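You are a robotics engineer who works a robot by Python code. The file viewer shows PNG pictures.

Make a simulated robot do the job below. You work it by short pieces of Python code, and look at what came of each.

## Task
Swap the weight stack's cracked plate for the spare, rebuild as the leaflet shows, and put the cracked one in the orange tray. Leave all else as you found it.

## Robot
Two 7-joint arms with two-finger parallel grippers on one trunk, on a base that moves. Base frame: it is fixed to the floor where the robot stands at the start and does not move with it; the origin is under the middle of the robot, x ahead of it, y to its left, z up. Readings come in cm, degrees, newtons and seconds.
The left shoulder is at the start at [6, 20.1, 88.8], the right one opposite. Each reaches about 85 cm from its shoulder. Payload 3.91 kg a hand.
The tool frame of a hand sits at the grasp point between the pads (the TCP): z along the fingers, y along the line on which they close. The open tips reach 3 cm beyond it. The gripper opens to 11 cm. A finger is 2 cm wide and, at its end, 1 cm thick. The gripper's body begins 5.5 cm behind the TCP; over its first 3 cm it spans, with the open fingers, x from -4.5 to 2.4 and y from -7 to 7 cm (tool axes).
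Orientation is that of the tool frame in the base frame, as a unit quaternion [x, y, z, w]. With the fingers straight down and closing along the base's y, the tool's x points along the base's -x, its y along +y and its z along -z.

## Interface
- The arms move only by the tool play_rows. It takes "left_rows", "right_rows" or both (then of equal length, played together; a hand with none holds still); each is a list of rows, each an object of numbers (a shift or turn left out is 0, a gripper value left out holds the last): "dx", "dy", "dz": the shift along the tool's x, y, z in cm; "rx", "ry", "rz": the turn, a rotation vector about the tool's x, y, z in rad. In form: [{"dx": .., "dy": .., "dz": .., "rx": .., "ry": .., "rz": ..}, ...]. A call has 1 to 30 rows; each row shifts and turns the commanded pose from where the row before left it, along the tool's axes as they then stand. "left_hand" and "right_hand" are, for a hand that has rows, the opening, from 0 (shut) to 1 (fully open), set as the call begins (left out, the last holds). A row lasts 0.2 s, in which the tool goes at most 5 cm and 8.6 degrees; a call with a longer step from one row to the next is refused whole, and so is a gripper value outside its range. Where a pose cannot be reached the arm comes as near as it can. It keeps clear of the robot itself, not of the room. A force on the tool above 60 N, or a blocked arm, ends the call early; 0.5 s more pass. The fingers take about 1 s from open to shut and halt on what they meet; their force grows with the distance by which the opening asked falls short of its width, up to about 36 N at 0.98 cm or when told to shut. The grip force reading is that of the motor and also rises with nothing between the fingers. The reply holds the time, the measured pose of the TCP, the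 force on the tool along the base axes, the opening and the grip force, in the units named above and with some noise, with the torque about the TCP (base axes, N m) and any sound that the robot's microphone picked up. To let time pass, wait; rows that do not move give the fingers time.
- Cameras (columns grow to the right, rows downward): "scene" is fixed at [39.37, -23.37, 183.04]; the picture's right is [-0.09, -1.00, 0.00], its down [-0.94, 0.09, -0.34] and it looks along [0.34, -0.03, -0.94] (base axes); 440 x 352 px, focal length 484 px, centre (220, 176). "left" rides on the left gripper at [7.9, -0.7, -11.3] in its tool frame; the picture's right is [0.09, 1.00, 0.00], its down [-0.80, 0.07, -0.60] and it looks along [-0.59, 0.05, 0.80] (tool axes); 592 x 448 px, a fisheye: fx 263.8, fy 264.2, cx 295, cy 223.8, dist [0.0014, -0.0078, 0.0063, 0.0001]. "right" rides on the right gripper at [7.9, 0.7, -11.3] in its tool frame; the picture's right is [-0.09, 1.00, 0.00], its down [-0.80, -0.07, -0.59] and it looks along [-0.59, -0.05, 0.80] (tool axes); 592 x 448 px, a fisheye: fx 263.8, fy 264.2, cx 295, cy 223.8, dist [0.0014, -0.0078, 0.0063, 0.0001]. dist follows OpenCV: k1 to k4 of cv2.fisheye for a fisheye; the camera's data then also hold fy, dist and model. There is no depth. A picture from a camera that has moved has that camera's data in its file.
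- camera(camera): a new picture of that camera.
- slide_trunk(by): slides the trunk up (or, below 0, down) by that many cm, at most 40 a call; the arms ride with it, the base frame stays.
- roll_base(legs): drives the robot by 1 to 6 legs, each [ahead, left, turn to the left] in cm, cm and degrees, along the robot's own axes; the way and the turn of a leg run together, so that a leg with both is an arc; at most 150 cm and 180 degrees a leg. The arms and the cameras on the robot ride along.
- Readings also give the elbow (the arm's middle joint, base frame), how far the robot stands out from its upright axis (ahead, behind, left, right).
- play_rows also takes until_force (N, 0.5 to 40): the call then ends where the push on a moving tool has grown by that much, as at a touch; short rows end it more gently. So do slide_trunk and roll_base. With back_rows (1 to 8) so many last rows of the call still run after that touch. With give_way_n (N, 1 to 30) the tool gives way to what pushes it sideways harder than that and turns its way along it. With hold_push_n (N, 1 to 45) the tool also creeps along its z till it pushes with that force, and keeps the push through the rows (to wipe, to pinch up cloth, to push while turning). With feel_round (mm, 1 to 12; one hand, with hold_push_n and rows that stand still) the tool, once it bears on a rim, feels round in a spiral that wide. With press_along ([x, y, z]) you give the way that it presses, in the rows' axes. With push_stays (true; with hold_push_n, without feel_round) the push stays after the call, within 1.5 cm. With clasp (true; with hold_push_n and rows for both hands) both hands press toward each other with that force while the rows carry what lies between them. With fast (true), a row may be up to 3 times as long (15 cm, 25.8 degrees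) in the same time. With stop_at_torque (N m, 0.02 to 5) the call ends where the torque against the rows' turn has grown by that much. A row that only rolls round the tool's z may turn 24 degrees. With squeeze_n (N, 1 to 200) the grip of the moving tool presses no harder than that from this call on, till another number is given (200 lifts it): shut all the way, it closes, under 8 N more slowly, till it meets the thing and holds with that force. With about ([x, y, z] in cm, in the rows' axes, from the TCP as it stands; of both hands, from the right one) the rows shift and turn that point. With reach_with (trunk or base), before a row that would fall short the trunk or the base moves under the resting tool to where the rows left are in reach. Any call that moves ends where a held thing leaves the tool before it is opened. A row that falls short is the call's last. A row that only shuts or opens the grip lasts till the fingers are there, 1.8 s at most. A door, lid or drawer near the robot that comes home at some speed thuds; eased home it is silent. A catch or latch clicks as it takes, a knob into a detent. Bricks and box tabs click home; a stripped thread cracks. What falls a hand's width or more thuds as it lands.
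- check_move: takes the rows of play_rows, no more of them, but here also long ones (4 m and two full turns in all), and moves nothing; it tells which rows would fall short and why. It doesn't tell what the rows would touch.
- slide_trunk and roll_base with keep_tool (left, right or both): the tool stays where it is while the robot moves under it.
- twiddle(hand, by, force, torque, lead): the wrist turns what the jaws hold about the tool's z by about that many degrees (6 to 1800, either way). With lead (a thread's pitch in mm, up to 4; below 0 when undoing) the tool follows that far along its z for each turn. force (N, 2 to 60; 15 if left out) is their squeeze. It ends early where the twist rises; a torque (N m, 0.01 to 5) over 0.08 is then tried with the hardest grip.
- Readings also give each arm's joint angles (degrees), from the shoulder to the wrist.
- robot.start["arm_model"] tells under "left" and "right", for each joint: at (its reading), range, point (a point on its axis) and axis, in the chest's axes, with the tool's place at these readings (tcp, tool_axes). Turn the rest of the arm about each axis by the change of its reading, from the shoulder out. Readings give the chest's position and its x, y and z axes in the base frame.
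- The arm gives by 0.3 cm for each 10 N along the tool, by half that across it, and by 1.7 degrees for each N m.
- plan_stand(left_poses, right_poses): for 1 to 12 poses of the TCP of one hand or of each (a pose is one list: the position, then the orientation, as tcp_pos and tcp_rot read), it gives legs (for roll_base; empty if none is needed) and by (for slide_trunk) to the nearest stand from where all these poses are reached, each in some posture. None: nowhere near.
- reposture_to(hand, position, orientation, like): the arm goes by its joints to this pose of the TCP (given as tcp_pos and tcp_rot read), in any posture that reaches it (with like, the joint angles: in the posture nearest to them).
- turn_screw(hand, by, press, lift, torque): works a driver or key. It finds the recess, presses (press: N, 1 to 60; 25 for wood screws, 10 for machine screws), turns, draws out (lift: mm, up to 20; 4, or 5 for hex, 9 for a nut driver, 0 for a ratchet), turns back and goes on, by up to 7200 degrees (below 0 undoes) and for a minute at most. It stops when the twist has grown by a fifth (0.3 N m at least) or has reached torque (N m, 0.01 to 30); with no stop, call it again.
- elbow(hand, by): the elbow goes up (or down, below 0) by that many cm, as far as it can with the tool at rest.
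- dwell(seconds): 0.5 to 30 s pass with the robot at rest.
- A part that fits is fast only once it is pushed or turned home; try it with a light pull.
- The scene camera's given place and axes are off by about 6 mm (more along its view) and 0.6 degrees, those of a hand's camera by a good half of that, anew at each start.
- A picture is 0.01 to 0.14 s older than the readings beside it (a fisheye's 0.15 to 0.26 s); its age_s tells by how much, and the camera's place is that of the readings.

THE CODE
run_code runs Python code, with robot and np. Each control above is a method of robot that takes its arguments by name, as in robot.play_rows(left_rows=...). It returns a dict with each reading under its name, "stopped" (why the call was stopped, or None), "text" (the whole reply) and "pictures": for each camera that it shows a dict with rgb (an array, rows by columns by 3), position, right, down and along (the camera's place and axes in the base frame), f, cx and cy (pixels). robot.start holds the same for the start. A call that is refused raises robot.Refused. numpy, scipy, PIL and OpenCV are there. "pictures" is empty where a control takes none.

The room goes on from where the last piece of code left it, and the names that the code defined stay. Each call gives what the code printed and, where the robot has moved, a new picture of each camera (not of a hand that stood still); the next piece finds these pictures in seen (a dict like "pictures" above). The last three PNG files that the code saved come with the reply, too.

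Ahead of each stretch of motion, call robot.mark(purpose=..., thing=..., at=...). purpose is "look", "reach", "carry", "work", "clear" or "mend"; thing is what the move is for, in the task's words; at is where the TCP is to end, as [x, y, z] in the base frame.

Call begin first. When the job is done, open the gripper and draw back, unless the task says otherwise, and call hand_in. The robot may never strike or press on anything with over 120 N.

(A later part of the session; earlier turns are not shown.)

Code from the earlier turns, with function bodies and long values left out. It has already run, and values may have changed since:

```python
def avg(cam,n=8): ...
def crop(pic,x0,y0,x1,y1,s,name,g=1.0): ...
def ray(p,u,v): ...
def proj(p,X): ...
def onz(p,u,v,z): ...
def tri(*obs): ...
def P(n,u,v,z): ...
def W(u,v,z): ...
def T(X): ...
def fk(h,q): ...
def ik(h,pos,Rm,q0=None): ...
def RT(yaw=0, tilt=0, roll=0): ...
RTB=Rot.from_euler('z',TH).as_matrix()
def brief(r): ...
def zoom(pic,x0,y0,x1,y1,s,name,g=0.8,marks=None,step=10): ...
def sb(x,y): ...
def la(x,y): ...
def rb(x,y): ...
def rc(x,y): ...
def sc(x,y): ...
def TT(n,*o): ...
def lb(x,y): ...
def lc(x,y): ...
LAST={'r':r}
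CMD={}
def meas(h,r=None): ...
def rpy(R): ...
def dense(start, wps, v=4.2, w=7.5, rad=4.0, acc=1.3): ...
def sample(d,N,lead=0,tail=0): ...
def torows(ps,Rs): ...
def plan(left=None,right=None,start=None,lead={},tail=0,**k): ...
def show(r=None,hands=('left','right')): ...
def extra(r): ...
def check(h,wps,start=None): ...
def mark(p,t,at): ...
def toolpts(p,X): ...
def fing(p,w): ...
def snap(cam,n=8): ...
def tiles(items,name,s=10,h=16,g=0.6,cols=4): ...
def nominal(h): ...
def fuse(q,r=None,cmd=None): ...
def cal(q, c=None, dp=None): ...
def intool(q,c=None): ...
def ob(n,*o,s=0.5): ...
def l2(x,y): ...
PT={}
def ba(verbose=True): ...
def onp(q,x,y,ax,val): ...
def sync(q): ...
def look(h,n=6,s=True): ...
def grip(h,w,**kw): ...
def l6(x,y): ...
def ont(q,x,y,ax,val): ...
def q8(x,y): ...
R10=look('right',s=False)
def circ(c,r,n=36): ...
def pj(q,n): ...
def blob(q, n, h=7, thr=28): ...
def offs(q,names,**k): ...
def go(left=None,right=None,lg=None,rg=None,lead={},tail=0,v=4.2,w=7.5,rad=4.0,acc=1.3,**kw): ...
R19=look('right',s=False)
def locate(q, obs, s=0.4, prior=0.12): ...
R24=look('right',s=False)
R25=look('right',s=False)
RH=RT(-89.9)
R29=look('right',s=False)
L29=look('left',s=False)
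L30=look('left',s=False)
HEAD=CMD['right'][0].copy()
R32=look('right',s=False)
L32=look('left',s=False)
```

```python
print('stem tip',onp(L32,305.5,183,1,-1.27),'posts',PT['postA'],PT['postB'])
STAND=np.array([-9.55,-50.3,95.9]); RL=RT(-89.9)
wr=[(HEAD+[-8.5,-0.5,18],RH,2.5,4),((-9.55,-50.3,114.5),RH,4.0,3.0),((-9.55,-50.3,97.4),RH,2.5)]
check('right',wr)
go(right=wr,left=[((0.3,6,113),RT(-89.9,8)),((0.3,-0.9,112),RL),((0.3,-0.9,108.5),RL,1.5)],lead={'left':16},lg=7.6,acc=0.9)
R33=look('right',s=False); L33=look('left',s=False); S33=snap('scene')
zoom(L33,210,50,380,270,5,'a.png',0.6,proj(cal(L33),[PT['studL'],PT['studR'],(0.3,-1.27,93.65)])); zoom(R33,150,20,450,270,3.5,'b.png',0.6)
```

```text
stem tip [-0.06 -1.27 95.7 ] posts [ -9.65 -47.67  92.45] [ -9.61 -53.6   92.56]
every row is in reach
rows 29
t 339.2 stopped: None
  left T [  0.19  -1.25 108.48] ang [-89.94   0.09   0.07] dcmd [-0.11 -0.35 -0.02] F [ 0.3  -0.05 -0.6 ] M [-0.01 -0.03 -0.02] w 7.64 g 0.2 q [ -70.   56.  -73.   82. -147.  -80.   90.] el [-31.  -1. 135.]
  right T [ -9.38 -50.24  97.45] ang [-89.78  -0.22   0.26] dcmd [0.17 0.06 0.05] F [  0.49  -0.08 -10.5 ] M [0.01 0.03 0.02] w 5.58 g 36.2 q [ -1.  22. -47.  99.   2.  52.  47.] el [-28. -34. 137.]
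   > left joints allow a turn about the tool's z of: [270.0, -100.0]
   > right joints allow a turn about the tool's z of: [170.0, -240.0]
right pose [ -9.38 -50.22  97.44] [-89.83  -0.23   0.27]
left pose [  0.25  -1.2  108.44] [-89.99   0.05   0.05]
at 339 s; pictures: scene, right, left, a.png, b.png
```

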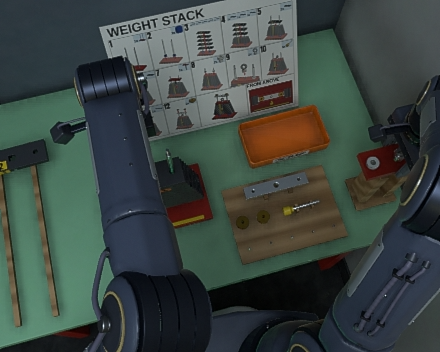

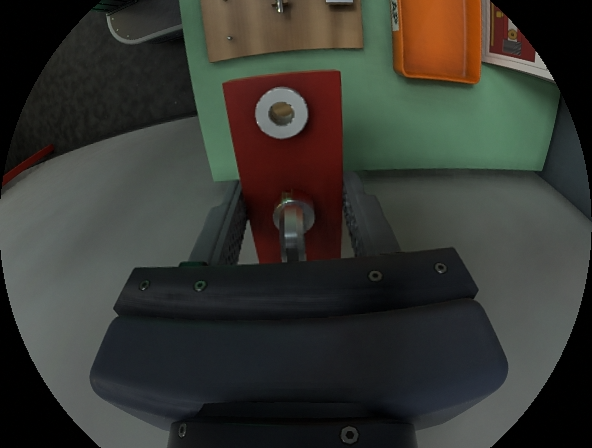

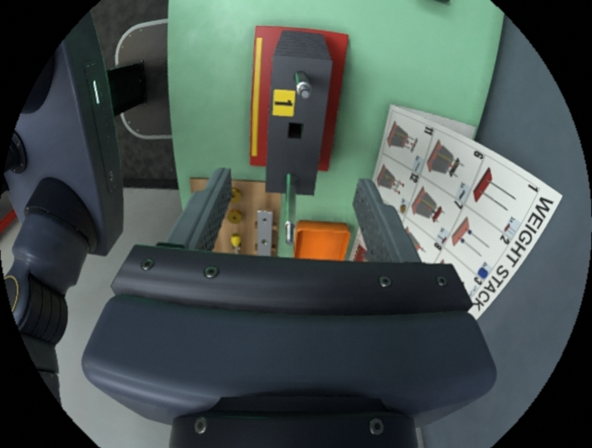

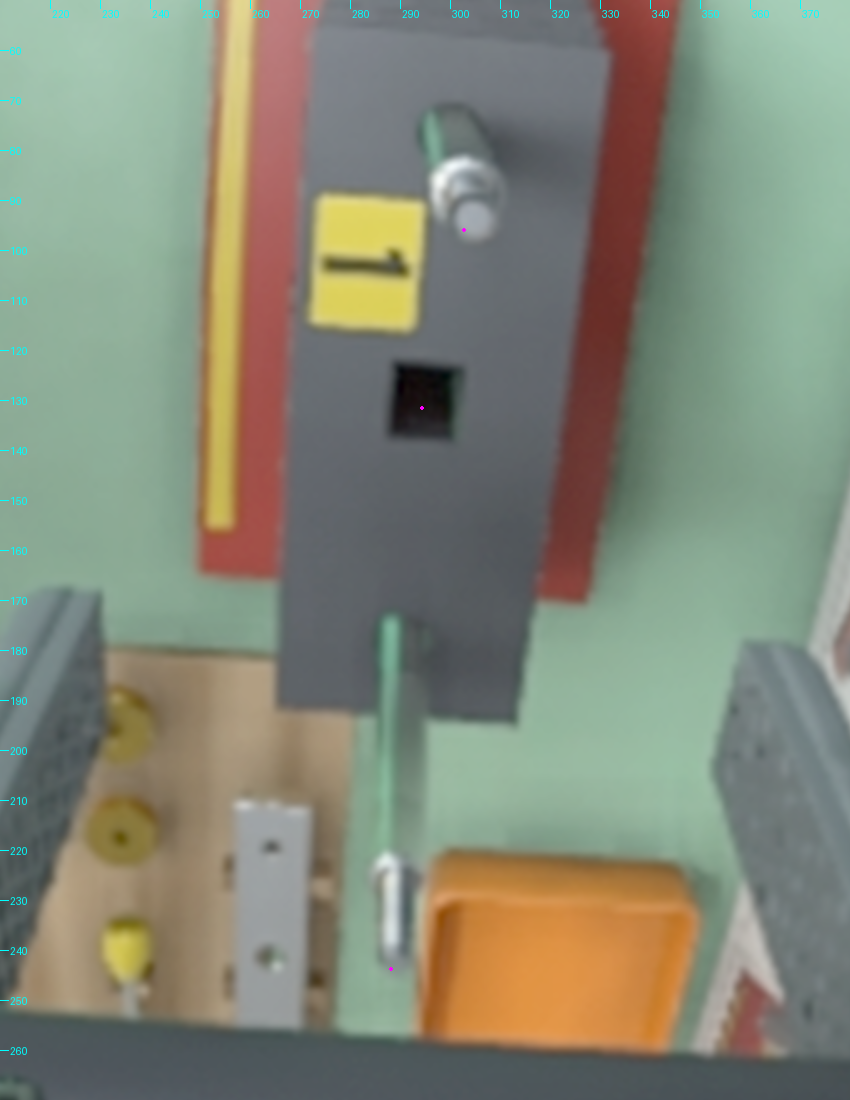

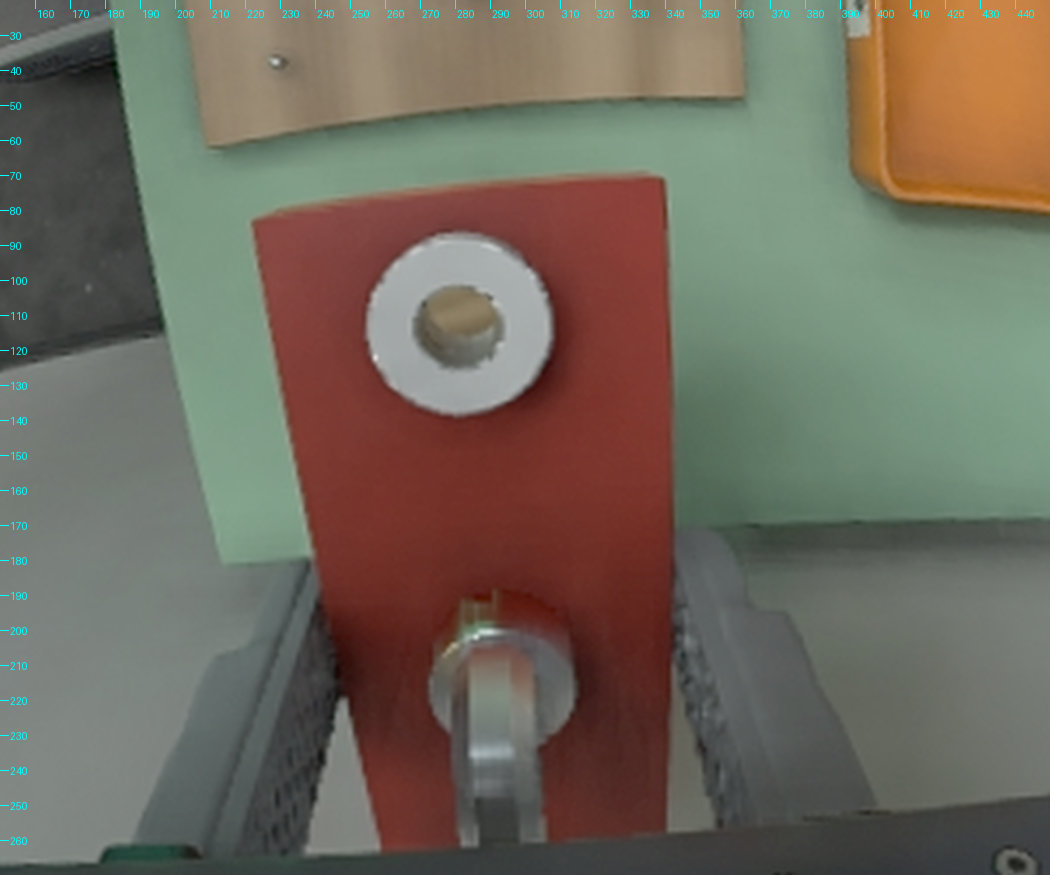

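```python
go(right=[((-9.68,-50.45,96.6),RH,0.4,0.3),((-9.68,-50.45,95.2),RH,0.25)],acc=0.25,until_force=9)
r=robot.dwell(seconds=0.5); LAST['r']=r; print(np.array(r['right_mean force'])@RTB); show(r,['right'])
R34=look('right',s=False); S34=snap('scene')
zoom(S34,335,130,435,220,9,'a.png',0.6)
```

```text
rows 10
t 341.5 stopped: stopped in row 9 (right hand): the force on the tool changed by as much as was asked; the commanded pose now lies on the row's line, as far along as the tool got
  right T [ -9.38 -50.48  96.12] ang [-89.78   0.01   0.16] dcmd [ 0.3  -0.03  0.  ] F [-0.02  0.51 -9.2 ] M [-0.09 -0.08  0.03] w 5.58 g 35.7 q [  1.  24. -46. 100.   3.  50.  46.] el [-27. -34. 137.]
   > right joints allow a turn about the tool's z of: [170.0, -240.0]
   > stopped in row 9 (right hand): the force on the tool changed by as much as was asked; the commanded pose now lies on the row's line, as far along as the tool got
[-0.18  0.32 -9.16]
t 342.0 stopped: None
  right T [ -9.41 -50.51  96.12] ang [-89.78   0.01   0.16] dcmd [ 0.27 -0.06  0.  ] F [-0.44 -0.23 -9.4 ] M [-0.01 -0.03  0.02] w 5.58 g 35.9 q [  1.  24. -46. 100.   3.  50.  46.] el [-27. -34. 137.]
right pose [ -9.47 -50.38  96.14] [-89.73  -0.03   0.15]
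at 342 s; pictures: scene, right, a.png
```

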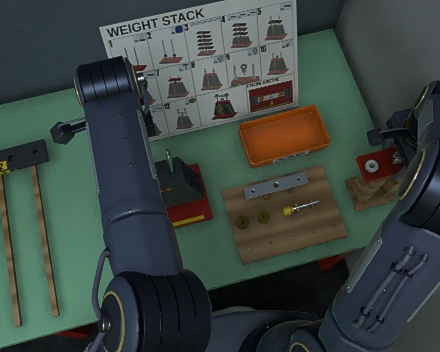

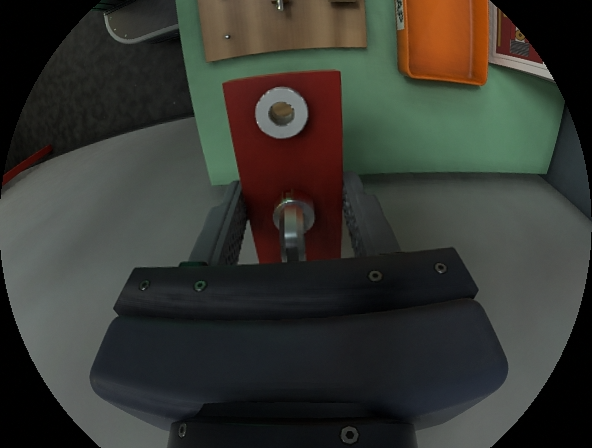

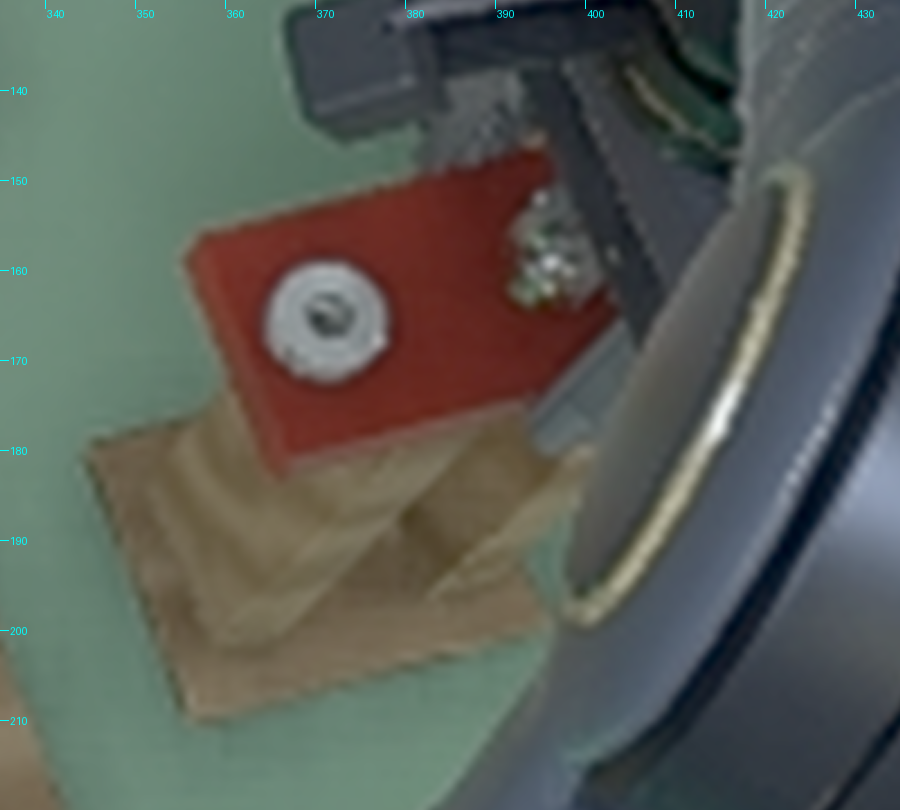

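```python
go(right=[(CMD['right'][0]+[0,0,-0.17],RH,0.2)],acc=0.2)
STAND=CMD['right'][0].copy()
mark('clear','head plate',STAND+[0,0,10])
grip('right',7.8)
R35=look('right',s=False)
pt=locate(L33,[('studL',(304.8,93.6)),('studR',(289,242.3)),((0.3,-1.27,93.65),(295,130)),('strR',(253.8,155.5)),('baseFR',(249.6,164.8))])
print([onp(L33,x,y,2,93.65) for x,y in [(272.8,55),(332,60),(265.3,191.5),(313.5,194.6),(288.3,122),(302.8,123),(287.7,137),(300.3,137.8)]])
zoom(R35,210,50,380,270,4,'a.png',0.6)
```

```text
rows 2
t 342.5 stopped: None
  right T [ -9.42 -50.37  96.06] ang [-89.78   0.01   0.16] dcmd [0.26 0.08 0.11] F [-2.32  0.09 -3.7 ] M [-0.07 -0.09  0.04] w 5.58 g 35.9 q [  1.  24. -46. 100.   3.  50.  46.] el [-27. -34. 137.]
   > right joints allow a turn about the tool's z of: [170.0, -240.0]
t 344.1 stopped: None
  right T [ -9.56 -50.35  96.02] ang [-89.78  -0.06   0.25] dcmd [0.12 0.1  0.07] F [-0.26  0.25 -0.4 ] M [-0.01  0.    0.01] w 7.8 g 0.0 q [  1.  24. -46.  99.   3.  50.  46.] el [-27. -34. 137.]
   > right joints allow a turn about the tool's z of: [170.0, -240.0]
right pose [ -9.56 -50.29  96.06] [-89.77  -0.07   0.32]
located [  0.17  -1.36 108.44] [-89.94   0.07   0.01] res [-0.4 -0.1  0.2 -0.1  0.2  0.2 -0.1  0.2  0.3  0. ]
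[array([-2.43,  6.14, 93.65]), array([ 3.05,  6.2 , 93.65]), array([-2.43, -8.69, 93.65]), array([ 3.06, -8.63, 93.65]), array([-0.45, -0.47, 93.65]), array([ 0.99, -0.44, 93.65]), array([-0.39, -2.07, 93.65]), array([ 0.89, -2.04, 93.65])]
at 344 s; pictures: scene, right, a.png
```

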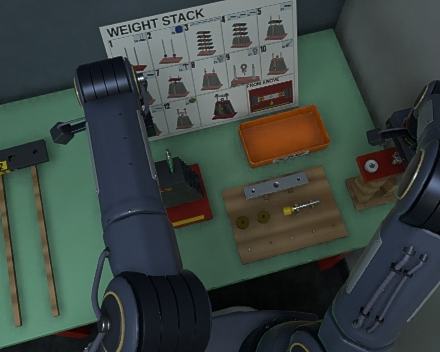

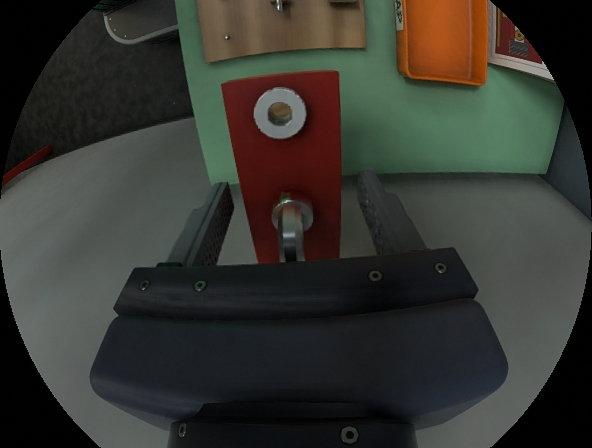

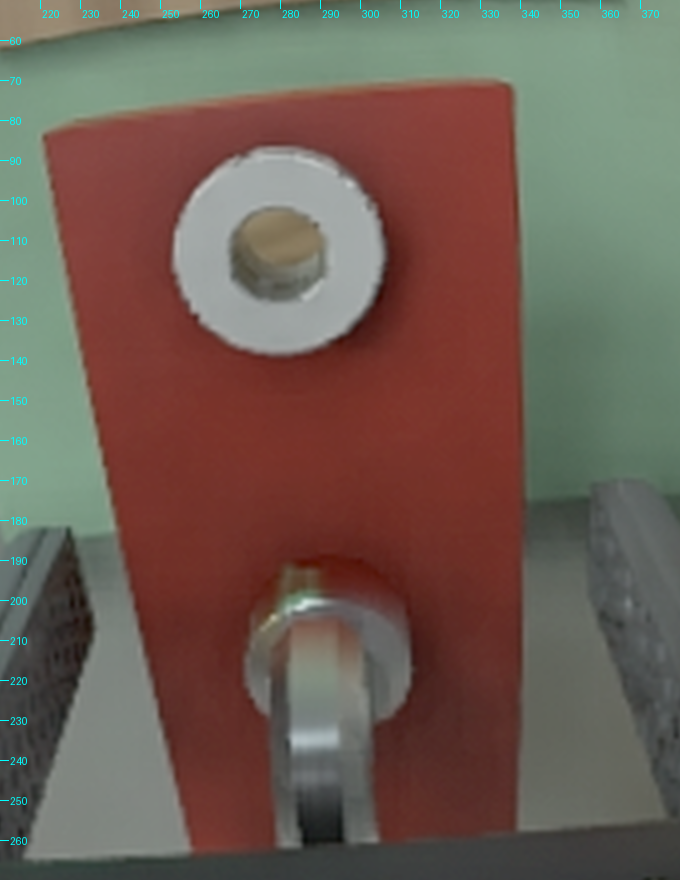

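```python
CMD['left']=(np.array([0.2,-1.2,108.46]),RL)
mark('reach','plate 1',(0.31,-0.85,95.5))
go(right=[(STAND+[0,0,9],RH,2.5,3),((-6,-40,112),RH),((-4,-30,113),RH)],left=[((0.31,-0.85,106),RL,1.5,1),((0.31,-0.85,100),RL,1.5)])
L36=look('left',s=False); R36=look('right',s=False)
zoom(L36,210,50,380,270,5,'a.png',0.6,proj(cal(L36),[PT['studL'],PT['studR'],(0.29,-1.26,93.65)]))
```

```text
rows 12
t 346.8 stopped: None
  left T [ 0.25 -0.73 99.96] ang [-90.03  -0.07   0.09] dcmd [-0.06  0.12 -0.04] F [-0.03 -0.2  -0.2 ] M [-0.01  0.02 -0.04] w 7.64 g 0.1 q [ -67.   62.  -68.   90. -141.  -68.   86.] el [-29.  -3. 132.]
  right T [ -4. -30. 113.] ang [-89.78  -0.15   0.17] dcmd [ 0. -0.  0.] F [-0.41 -0.03 -0.1 ] M [-0.    0.03  0.02] w 7.8 g 0.1 q [-36.  12. -38.  92. -13.  78.  91.] el [-35. -30. 140.]
   > left joints allow a turn about the tool's z of: [270.0, -100.0]
   > right joints allow a turn about the tool's z of: [110.0, -270.0]
left pose [ 0.39 -0.71 99.9 ] [-90.    -0.01   0.05]
right pose [ -3.92 -29.89 113.06] [-89.77  -0.17   0.2 ]
at 347 s; pictures: scene, right, left, a.png
```

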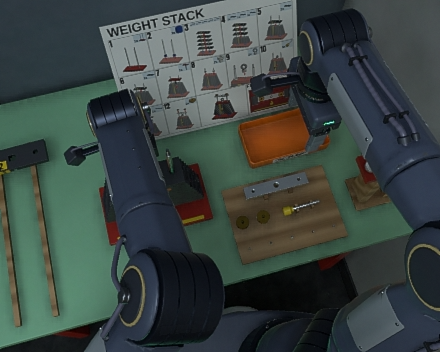

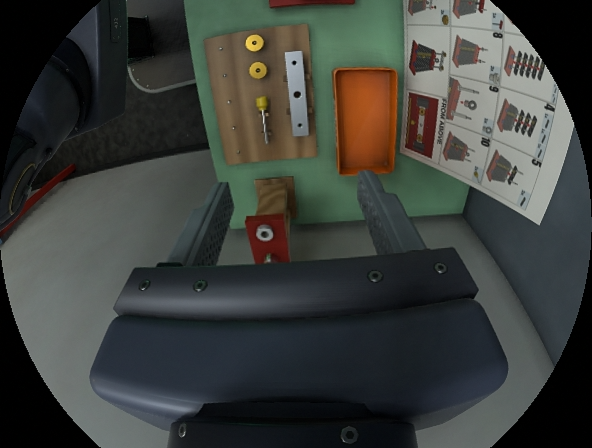

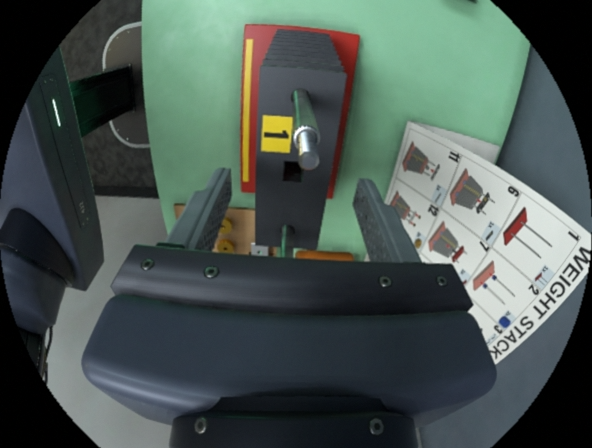

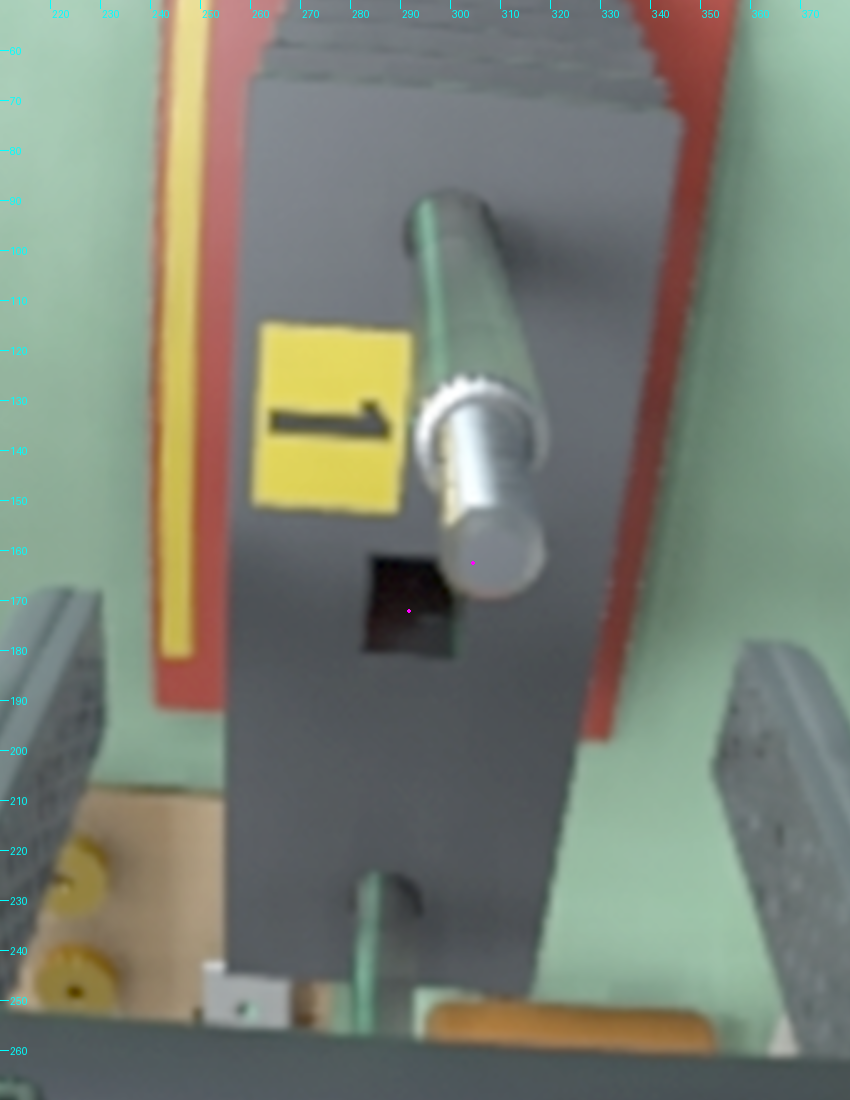

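```python
go(left=[((0.32,-0.87,95.5),RL,2.0)],until_force=8)
grip('left',0)
P1=CMD['left'][0].copy(); L37=look('left',s=False)
zoom(L37,200,40,390,270,4,'a.png',0.6)
print('rails',[onp(R10,x,y,2,76.9) for x,y in [(459.5,7),(492,16),(446.5,175),(474.5,174)]],[onp(R19,x,y,2,76.9) for x,y in [(447,70),(476,95)]])
check('left',[(P1+[0,0,14],RL),((4,29,109),RL),((4,29,80.3),RL),((4,29,88),RL),((19.7,29,88),RL),((19.7,29,80.2),RL),((19.7,29,100),RL),((0.3,-0.85,110),RL),((0.3,-0.85,94.1),RL)])
```

```text
rows 4
t 349.0 stopped: None
  left T [ 0.19 -0.73 95.39] ang [-90.03  -0.07   0.09] dcmd [-0.13  0.14 -0.11] F [ 0.66  0.29 -0.1 ] M [-0.02 -0.01  0.02] w 7.64 g 0.1 q [ -64.   65.  -65.   92. -138.  -62.   83.] el [-27.  -4. 130.]
   > left joints allow a turn about the tool's z of: [270.0, -100.0]
t 350.5 stopped: None
  left T [ 0.36 -0.56 95.52] ang [-90.03  -0.07   0.09] dcmd [0.04 0.31 0.02] F [0.65 2.63 1.4 ] M [-0.06 -0.02 -0.02] w 5.59 g 35.9 q [ -64.   65.  -65.   92. -138.  -62.   83.] el [-27.  -4. 131.]
   > left joints allow a turn about the tool's z of: [270.0, -100.0]
left pose [ 0.38 -0.63 95.44] [-89.98  -0.06   0.14]
rails [array([-18.53,  24.72,  76.9 ]), array([-18.57,  32.67,  76.9 ]), array([16.57, 24.93, 76.9 ]), array([16.4 , 32.86, 76.9 ])] [array([-18.23,  24.32,  76.9 ]), array([-18.38,  32.31,  76.9 ])]
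every row is in reach
at 351 s; pictures: scene, left, a.png
```

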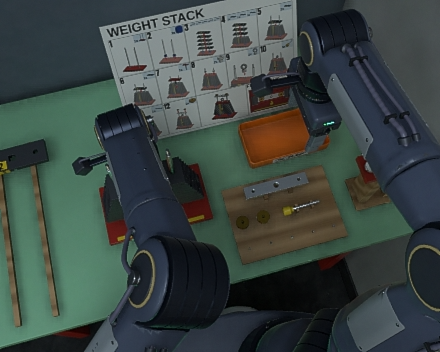

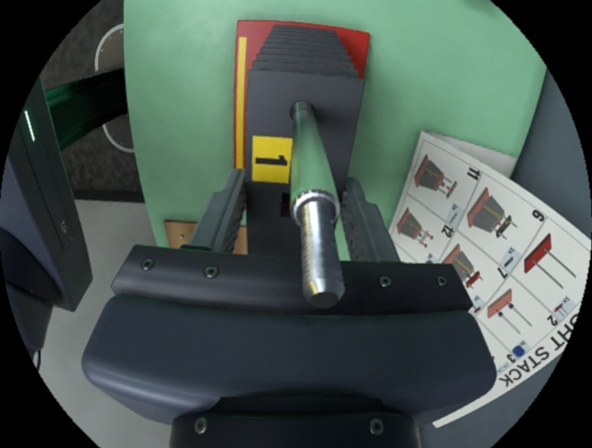

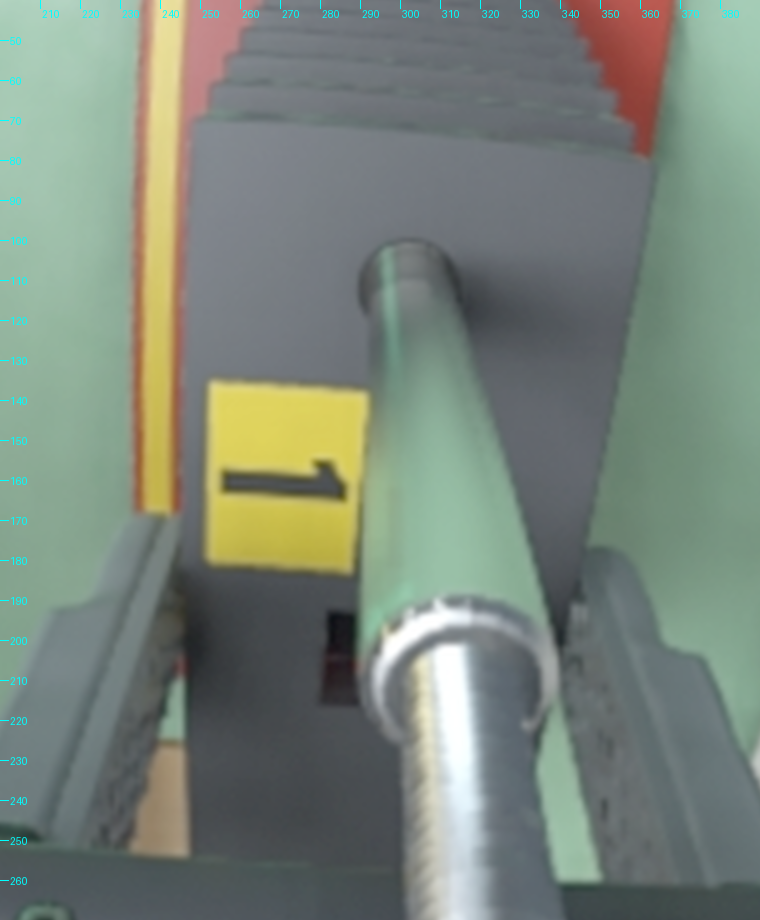

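```python
mark('carry','plate 1',(4,29.15,80.1))
go(left=[(P1+[0,0,14.2],RL,2.0)],acc=0.5,until_force=24)
L38=look('left',s=False)
zoom(L38,200,40,390,270,4,'a.png',0.6)
```

```text
rows 12
t 356.8 stopped: None
  left T [  0.18  -0.93 109.6 ] ang [-90.03   0.09   0.07] dcmd [-0.14 -0.06 -0.1 ] F [  0.56  -0.91 -16.9 ] M [ 0.09 -0.01  0.  ] w 5.59 g 36.3 q [ -70.   56.  -74.   81. -147.  -82.   90.] el [-31.  -1. 135.]
   > left joints allow a turn about the tool's z of: [270.0, -100.0]
left pose [  0.25  -0.92 109.58] [-89.96   0.09   0.05]
at 357 s; pictures: scene, left, a.png
```

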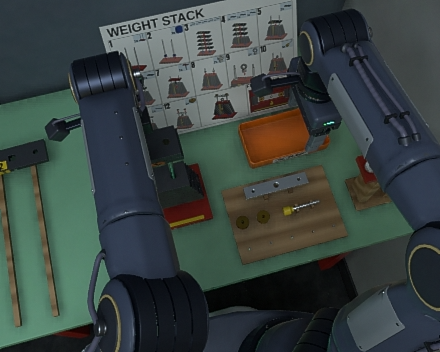

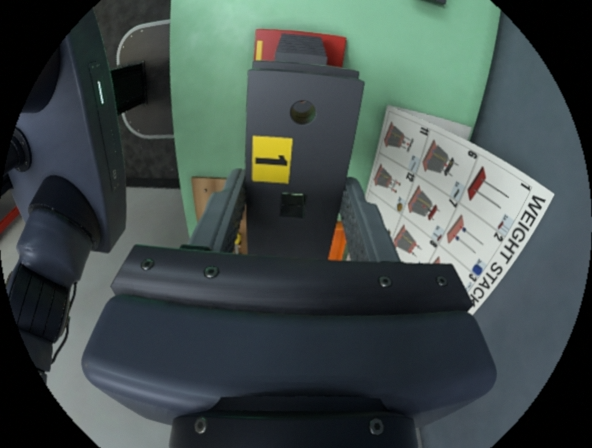

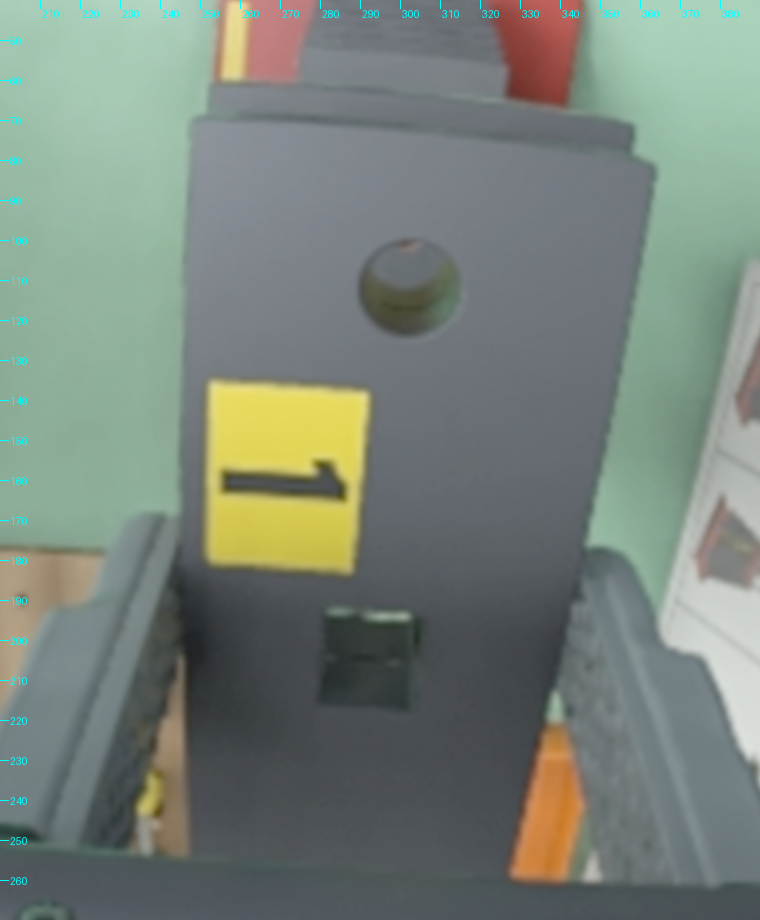

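```python
S38=snap('scene')
zoom(S38,120,110,220,240,8,'a.png',0.5)
tiles([(q,*pj(q,n),[pj(q,n)]) for q in (L33,L36,L37,L38) for n in ('baseFL','strL')]+[(q,*proj(cal(q),(7.2,10.55,77.15)),[proj(cal(q),(7.2,10.55,77.15))]) for q in (L33,L36,L37,L38)],'b.png',s=10,h=12)
for q in (L37,L38):
    print([ont(q,x,y,2,1.75) for x,y in [(247.7,69.8),(363,80),(302.7,111.5)]],[ont(q,x,y,2,3.15) for x,y in [(252.5,60.7),(358.4,71.3)]])
```

```text
[array([ 6.87, -2.74,  1.75]), array([6.93, 2.69, 1.75]), array([4.96, 0.01, 1.75])] [array([ 7.28, -2.74,  3.15]), array([7.27, 2.74, 3.15])]
[array([ 6.87, -2.74,  1.75]), array([6.93, 2.69, 1.75]), array([4.96, 0.01, 1.75])] [array([ 7.28, -2.74,  3.15]), array([7.27, 2.74, 3.15])]
at 357 s; pictures: a.png, b.png
```

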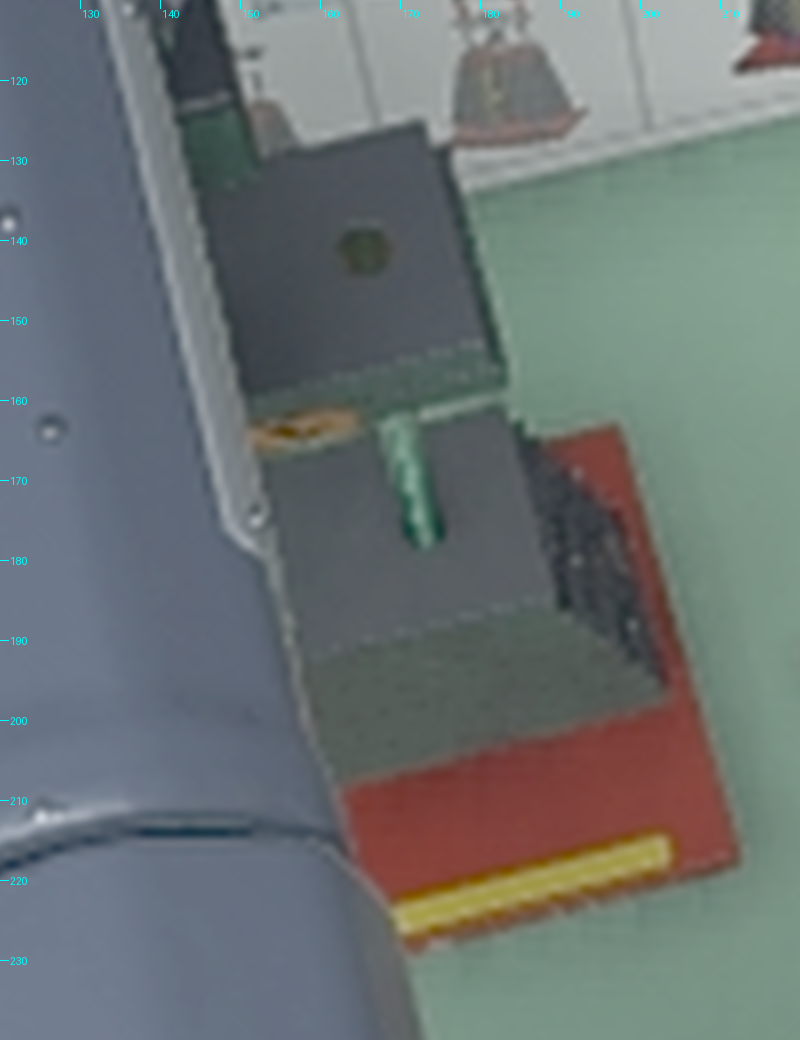

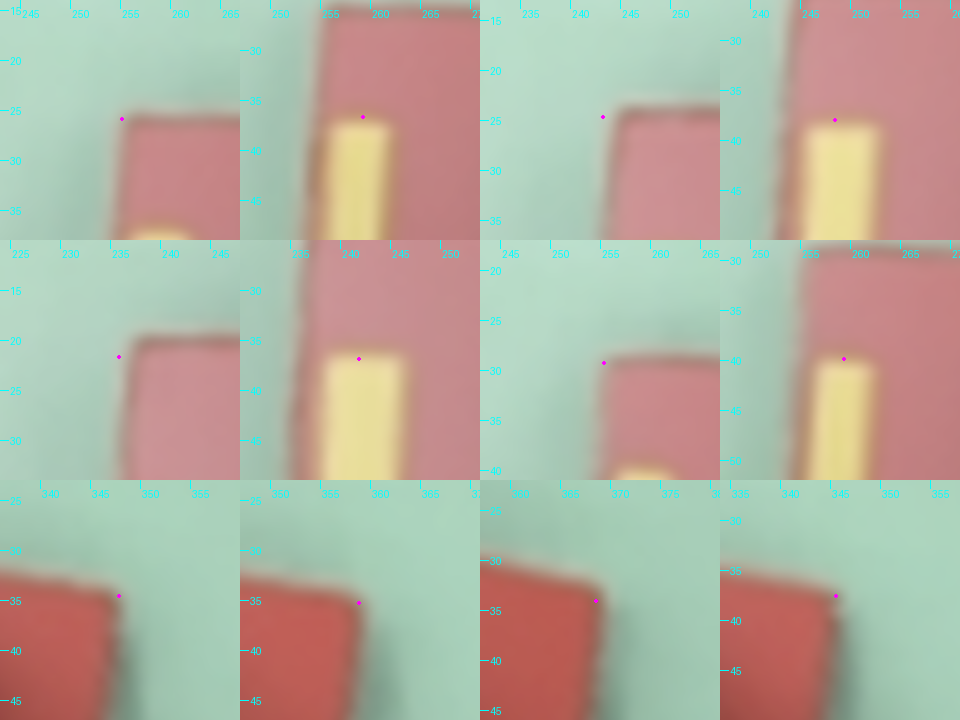

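```python
mark('mend','plates 1 and 2',P1)
c=CMD['left'][0]+[0.06,0.13,0]
go(left=[(c+[0,0,-0.4],RL,0.4,0.2),(c+[0,0,-4.5],RL,0.4),(c+[0,0,-12.5],RL,2.0),(c+[0,0,-14.7],RL,0.4)],acc=0.4,until_force=13)
L39=look('left',s=False)
zoom(L39,200,40,390,270,4,'a.png',0.6)
```

```text
rows 25
t 364.4 stopped: stopped in row 25 (left hand): the force on the tool changed by as much as was asked; the commanded pose now lies on the row's line, as far along as the tool got
  left T [ 0.36 -0.67 95.45] ang [-89.78  -0.01  -0.16] dcmd [-0.02  0.07  0.  ] F [ -0.33  -1.36 -13.  ] M [ 0.06 -0.   -0.02] w 5.59 g 35.9 q [ -64.   65.  -65.   92. -138.  -62.   83.] el [-27.  -4. 131.]
   > left joints allow a turn about the tool's z of: [270.0, -100.0]
   > stopped in row 25 (left hand): the force on the tool changed by as much as was asked; the commanded pose now lies on the row's line, as far along as the tool got
left pose [ 0.4  -0.66 95.47] [-89.81   0.02  -0.13]
at 364 s; pictures: scene, left, a.png
```

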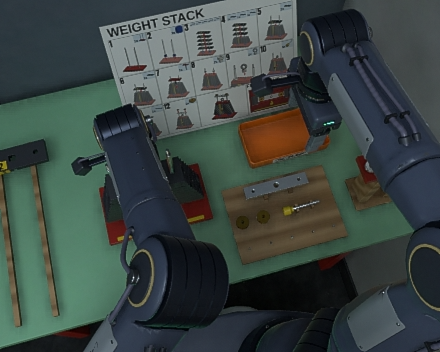

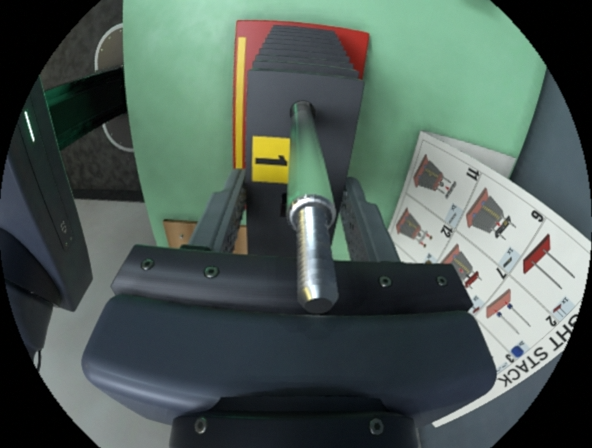

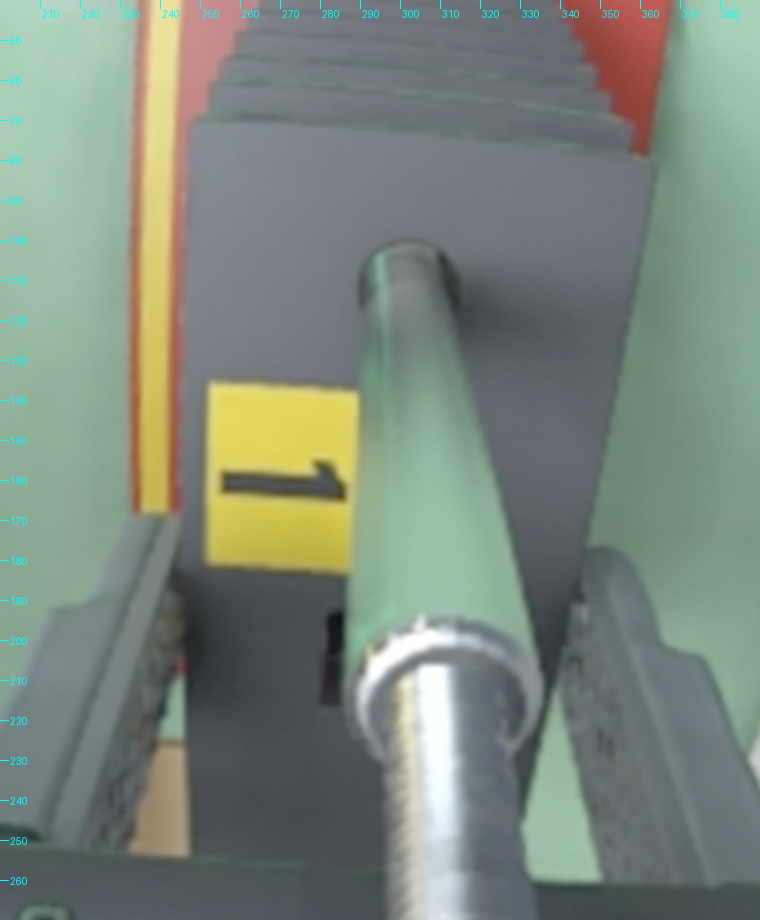

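```python
grip('left',6.6)
P1=np.array([0.35,-0.78,95.93])
go(left=[(P1,RL,0.5)],acc=0.5)
grip('left',0)
L40=look('left',s=False)
mark('carry','plate 1',(4,29.15,80.5))
go(left=[(P1+[0,0,2.5],RL,1.0)],acc=0.5,until_force=24)
L41=look('left',s=False)
zoom(L41,200,40,390,270,4,'a.png',0.6)
```

```text
t 365.2 stopped: None
  left T [ 0.36 -0.67 95.48] ang [-89.78  -0.01  -0.16] dcmd [-0.02  0.07  0.03] F [ 0.31 -0.56  0.1 ] M [ 0.01 -0.    0.02] w 6.59 g 0.0 q [ -64.   65.  -65.   92. -138.  -62.   83.] el [-27.  -4. 131.]
   > left joints allow a turn about the tool's z of: [270.0, -100.0]
rows 2
t 366.1 stopped: None
  left T [ 0.21 -0.69 95.87] ang [-89.94   0.     0.  ] dcmd [-0.14  0.09 -0.06] F [ 0.38 -0.17 -0.7 ] M [ 0.05 -0.03 -0.02] w 6.59 g 0.1 q [ -65.   65.  -65.   92. -138.  -62.   83.] el [-27.  -4. 131.]
   > left joints allow a turn about the tool's z of: [270.0, -100.0]
t 367.1 stopped: None
  left T [ 0.24 -0.66 95.9 ] ang [-89.78   0.09   0.07] dcmd [-0.11  0.12 -0.03] F [ 1.46  0.26 -0.1 ] M [-0.03  0.01  0.03] w 5.6 g 35.8 q [ -65.   65.  -65.   92. -138.  -62.   83.] el [-27.  -4. 131.]
   > left joints allow a turn about the tool's z of: [270.0, -100.0]
left pose [ 0.31 -0.61 95.86] [-89.8    0.09   0.08]
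rows 5
t 368.7 stopped: None
  left T [ 0.22 -0.64 98.38] ang [-89.78  -0.15   0.17] dcmd [-0.13  0.14 -0.05] F [-0.49  0.08 -7.4 ] M [ 0.02 -0.01  0.03] w 5.6 g 35.8 q [ -66.   63.  -67.   91. -140.  -66.   85.] el [-28.  -3. 132.]
   > left joints allow a turn about the tool's z of: [270.0, -100.0]
left pose [ 0.3  -0.65 98.42] [-89.83  -0.09   0.19]
at 369 s; pictures: scene, left, a.png
```

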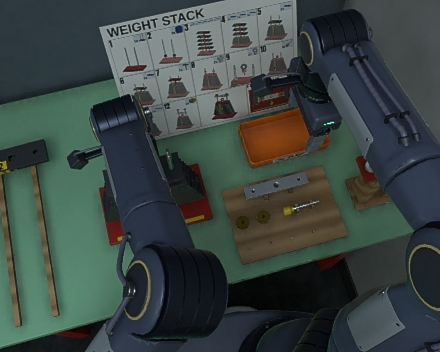

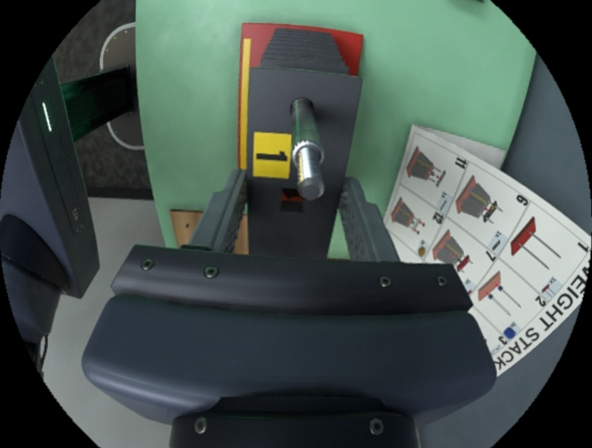

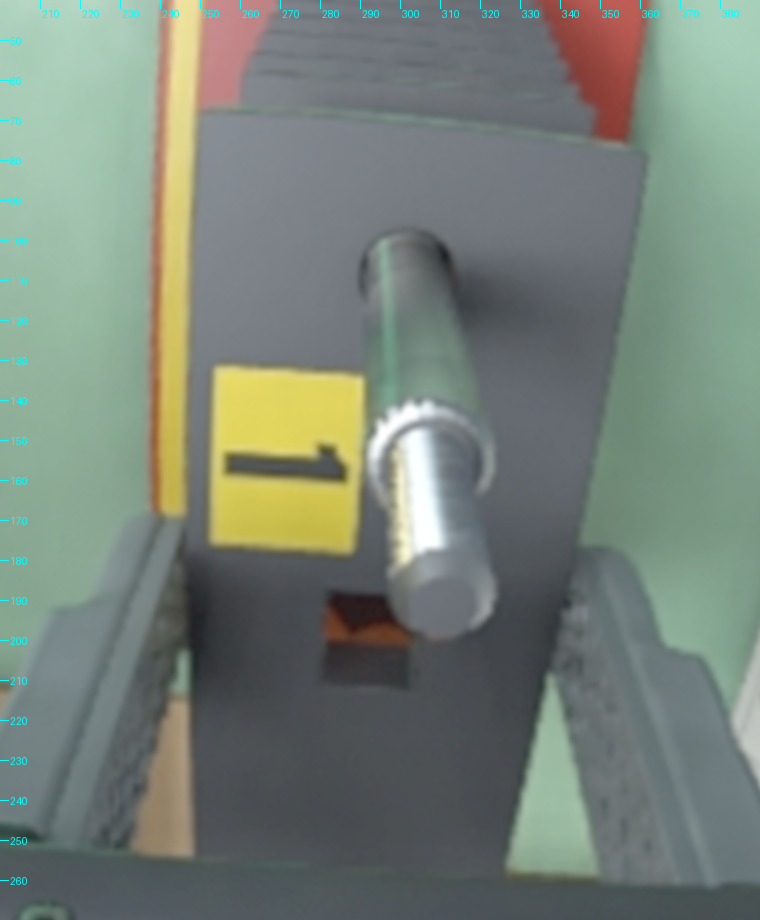

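```python
RAIL=np.array([4,29.2,80.55])
go(left=[(np.r_[P1[:2],112.3],RL,2.2,2.6),((4,29.2,110),RL,4.0,9),(RAIL+[0,0,1.3],RL,3.0)],right=[((0.34,-0.9,113),RH),((0.34,-0.9,108.5),RH,1.5)],lead={'right':15},acc=0.9)
L42=look('left',s=False); R42=look('right',s=False)
zoom(R42,210,50,380,270,5,'a.png',0.6,proj(cal(R42),[PT['studL'],PT['studR'],(0.29,-1.26,92.3)]))
```

```text
rows 29
t 375.7 stopped: None
  left T [ 4.06 29.17 81.94] ang [-89.87  -0.07   0.09] dcmd [ 0.06 -0.03  0.09] F [-0.52  1.1  -7.7 ] M [ 0.04 -0.01 -0.04] w 5.6 g 36.5 q [ -21.   69.  -64.   90. -126.  -49.   39.] el [-11.  11. 123.]
  right T [  0.34  -0.91 108.68] ang [-89.78  -0.15   0.17] dcmd [ 0.   -0.01  0.18] F [-0.23 -0.16 -0.6 ] M [0.05 0.02 0.04] w 7.8 g 0.0 q [-50.  41. -26.  77.  -1.  74. 119.] el [-26. -16. 138.]
   > left joints allow a turn about the tool's z of: [230.0, -90.0]
   > right joints allow a turn about the tool's z of: [90.0, -20.0]
left pose [ 4.13 29.14 81.98] [-89.91  -0.06   0.1 ]
right pose [  0.29  -0.88 108.76] [-89.77  -0.18   0.18]
at 376 s; pictures: scene, right, left, a.png
```

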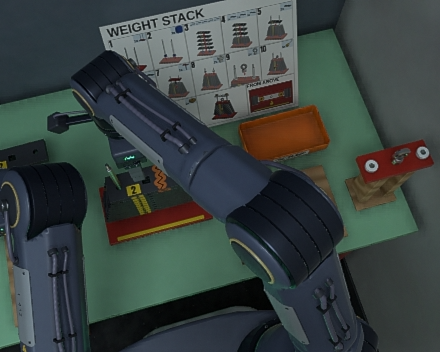

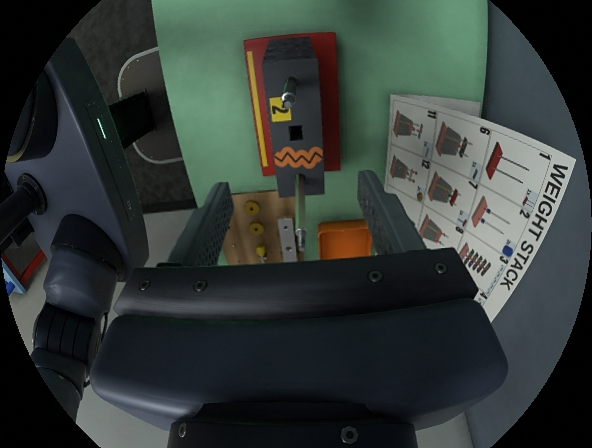

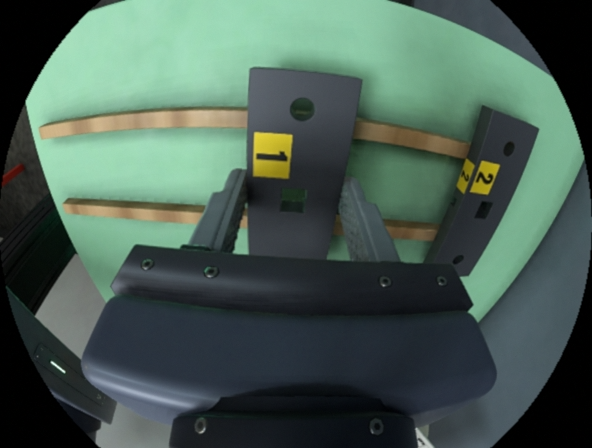

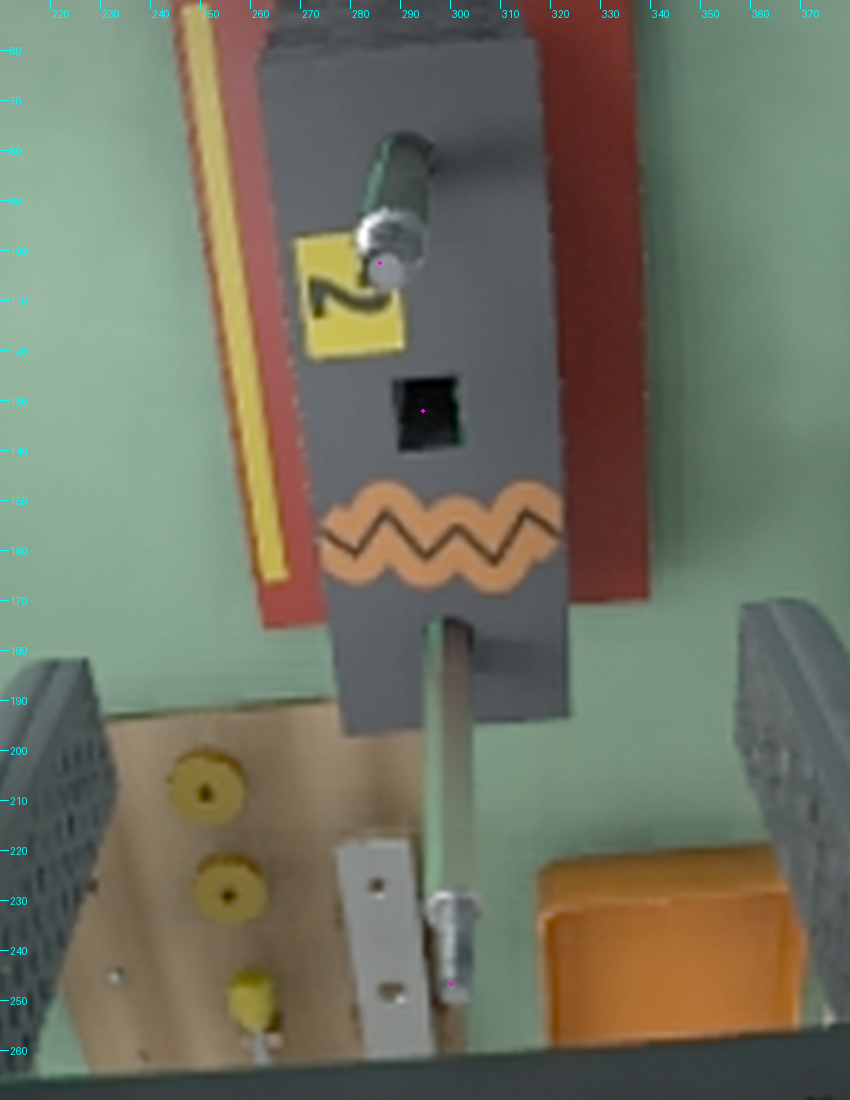

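```python
go(left=[(RAIL+[0,0,-0.7],RL,0.3)],acc=0.3,until_force=7)
L43=look('left',s=False)
pt=locate(R42,[('studL',(287.2,103.9)),('studR',(300.7,248.2)),((0.29,-1.26,92.3),(295.3,132.6)),('strR',(264.8,165.6)),('baseFR',(262.4,175.6))])
print([onp(R42,x,y,2,92.3) for x,y in [(261.6,61),(317.3,57.5),(278.7,196.8),(324,193.2)]])
zoom(L43,420,90,560,290,5,'a.png',0.6)
```

```text
rows 8
t 377.7 stopped: stopped in row 8 (left hand): the force on the tool changed by as much as was asked; the commanded pose now lies on the row's line, as far along as the tool got
  left T [ 4.13 29.2  80.5 ] ang [-89.78  -0.07   0.09] dcmd [0.13 0.   0.  ] F [ 0.13 -0.43 -5.9 ] M [-0.03 -0.04  0.02] w 5.6 g 36.5 q [ -20.   71.  -63.   89. -125.  -48.   38.] el [-11.  11. 122.]
   > left joints allow a turn about the tool's z of: [230.0, -90.0]
   > stopped in row 8 (left hand): the force on the tool changed by as much as was asked; the commanded pose now lies on the row's line, as far along as the tool got
left pose [ 4.11 29.19 80.57] [-89.87  -0.06   0.05]
located [  0.24  -0.81 108.68] [-89.74  -0.18   0.18] res [-0.2 -0.1  0.2 -0.1 -0.2  0.3 -0.   0.2  0.2 -0.5]
[array([-2.33,  6.77, 92.3 ]), array([ 3.12,  6.63, 92.3 ]), array([-2.35, -9.01, 92.3 ]), array([ 3.11, -8.96, 92.3 ])]
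at 378 s; pictures: scene, left, a.png
```

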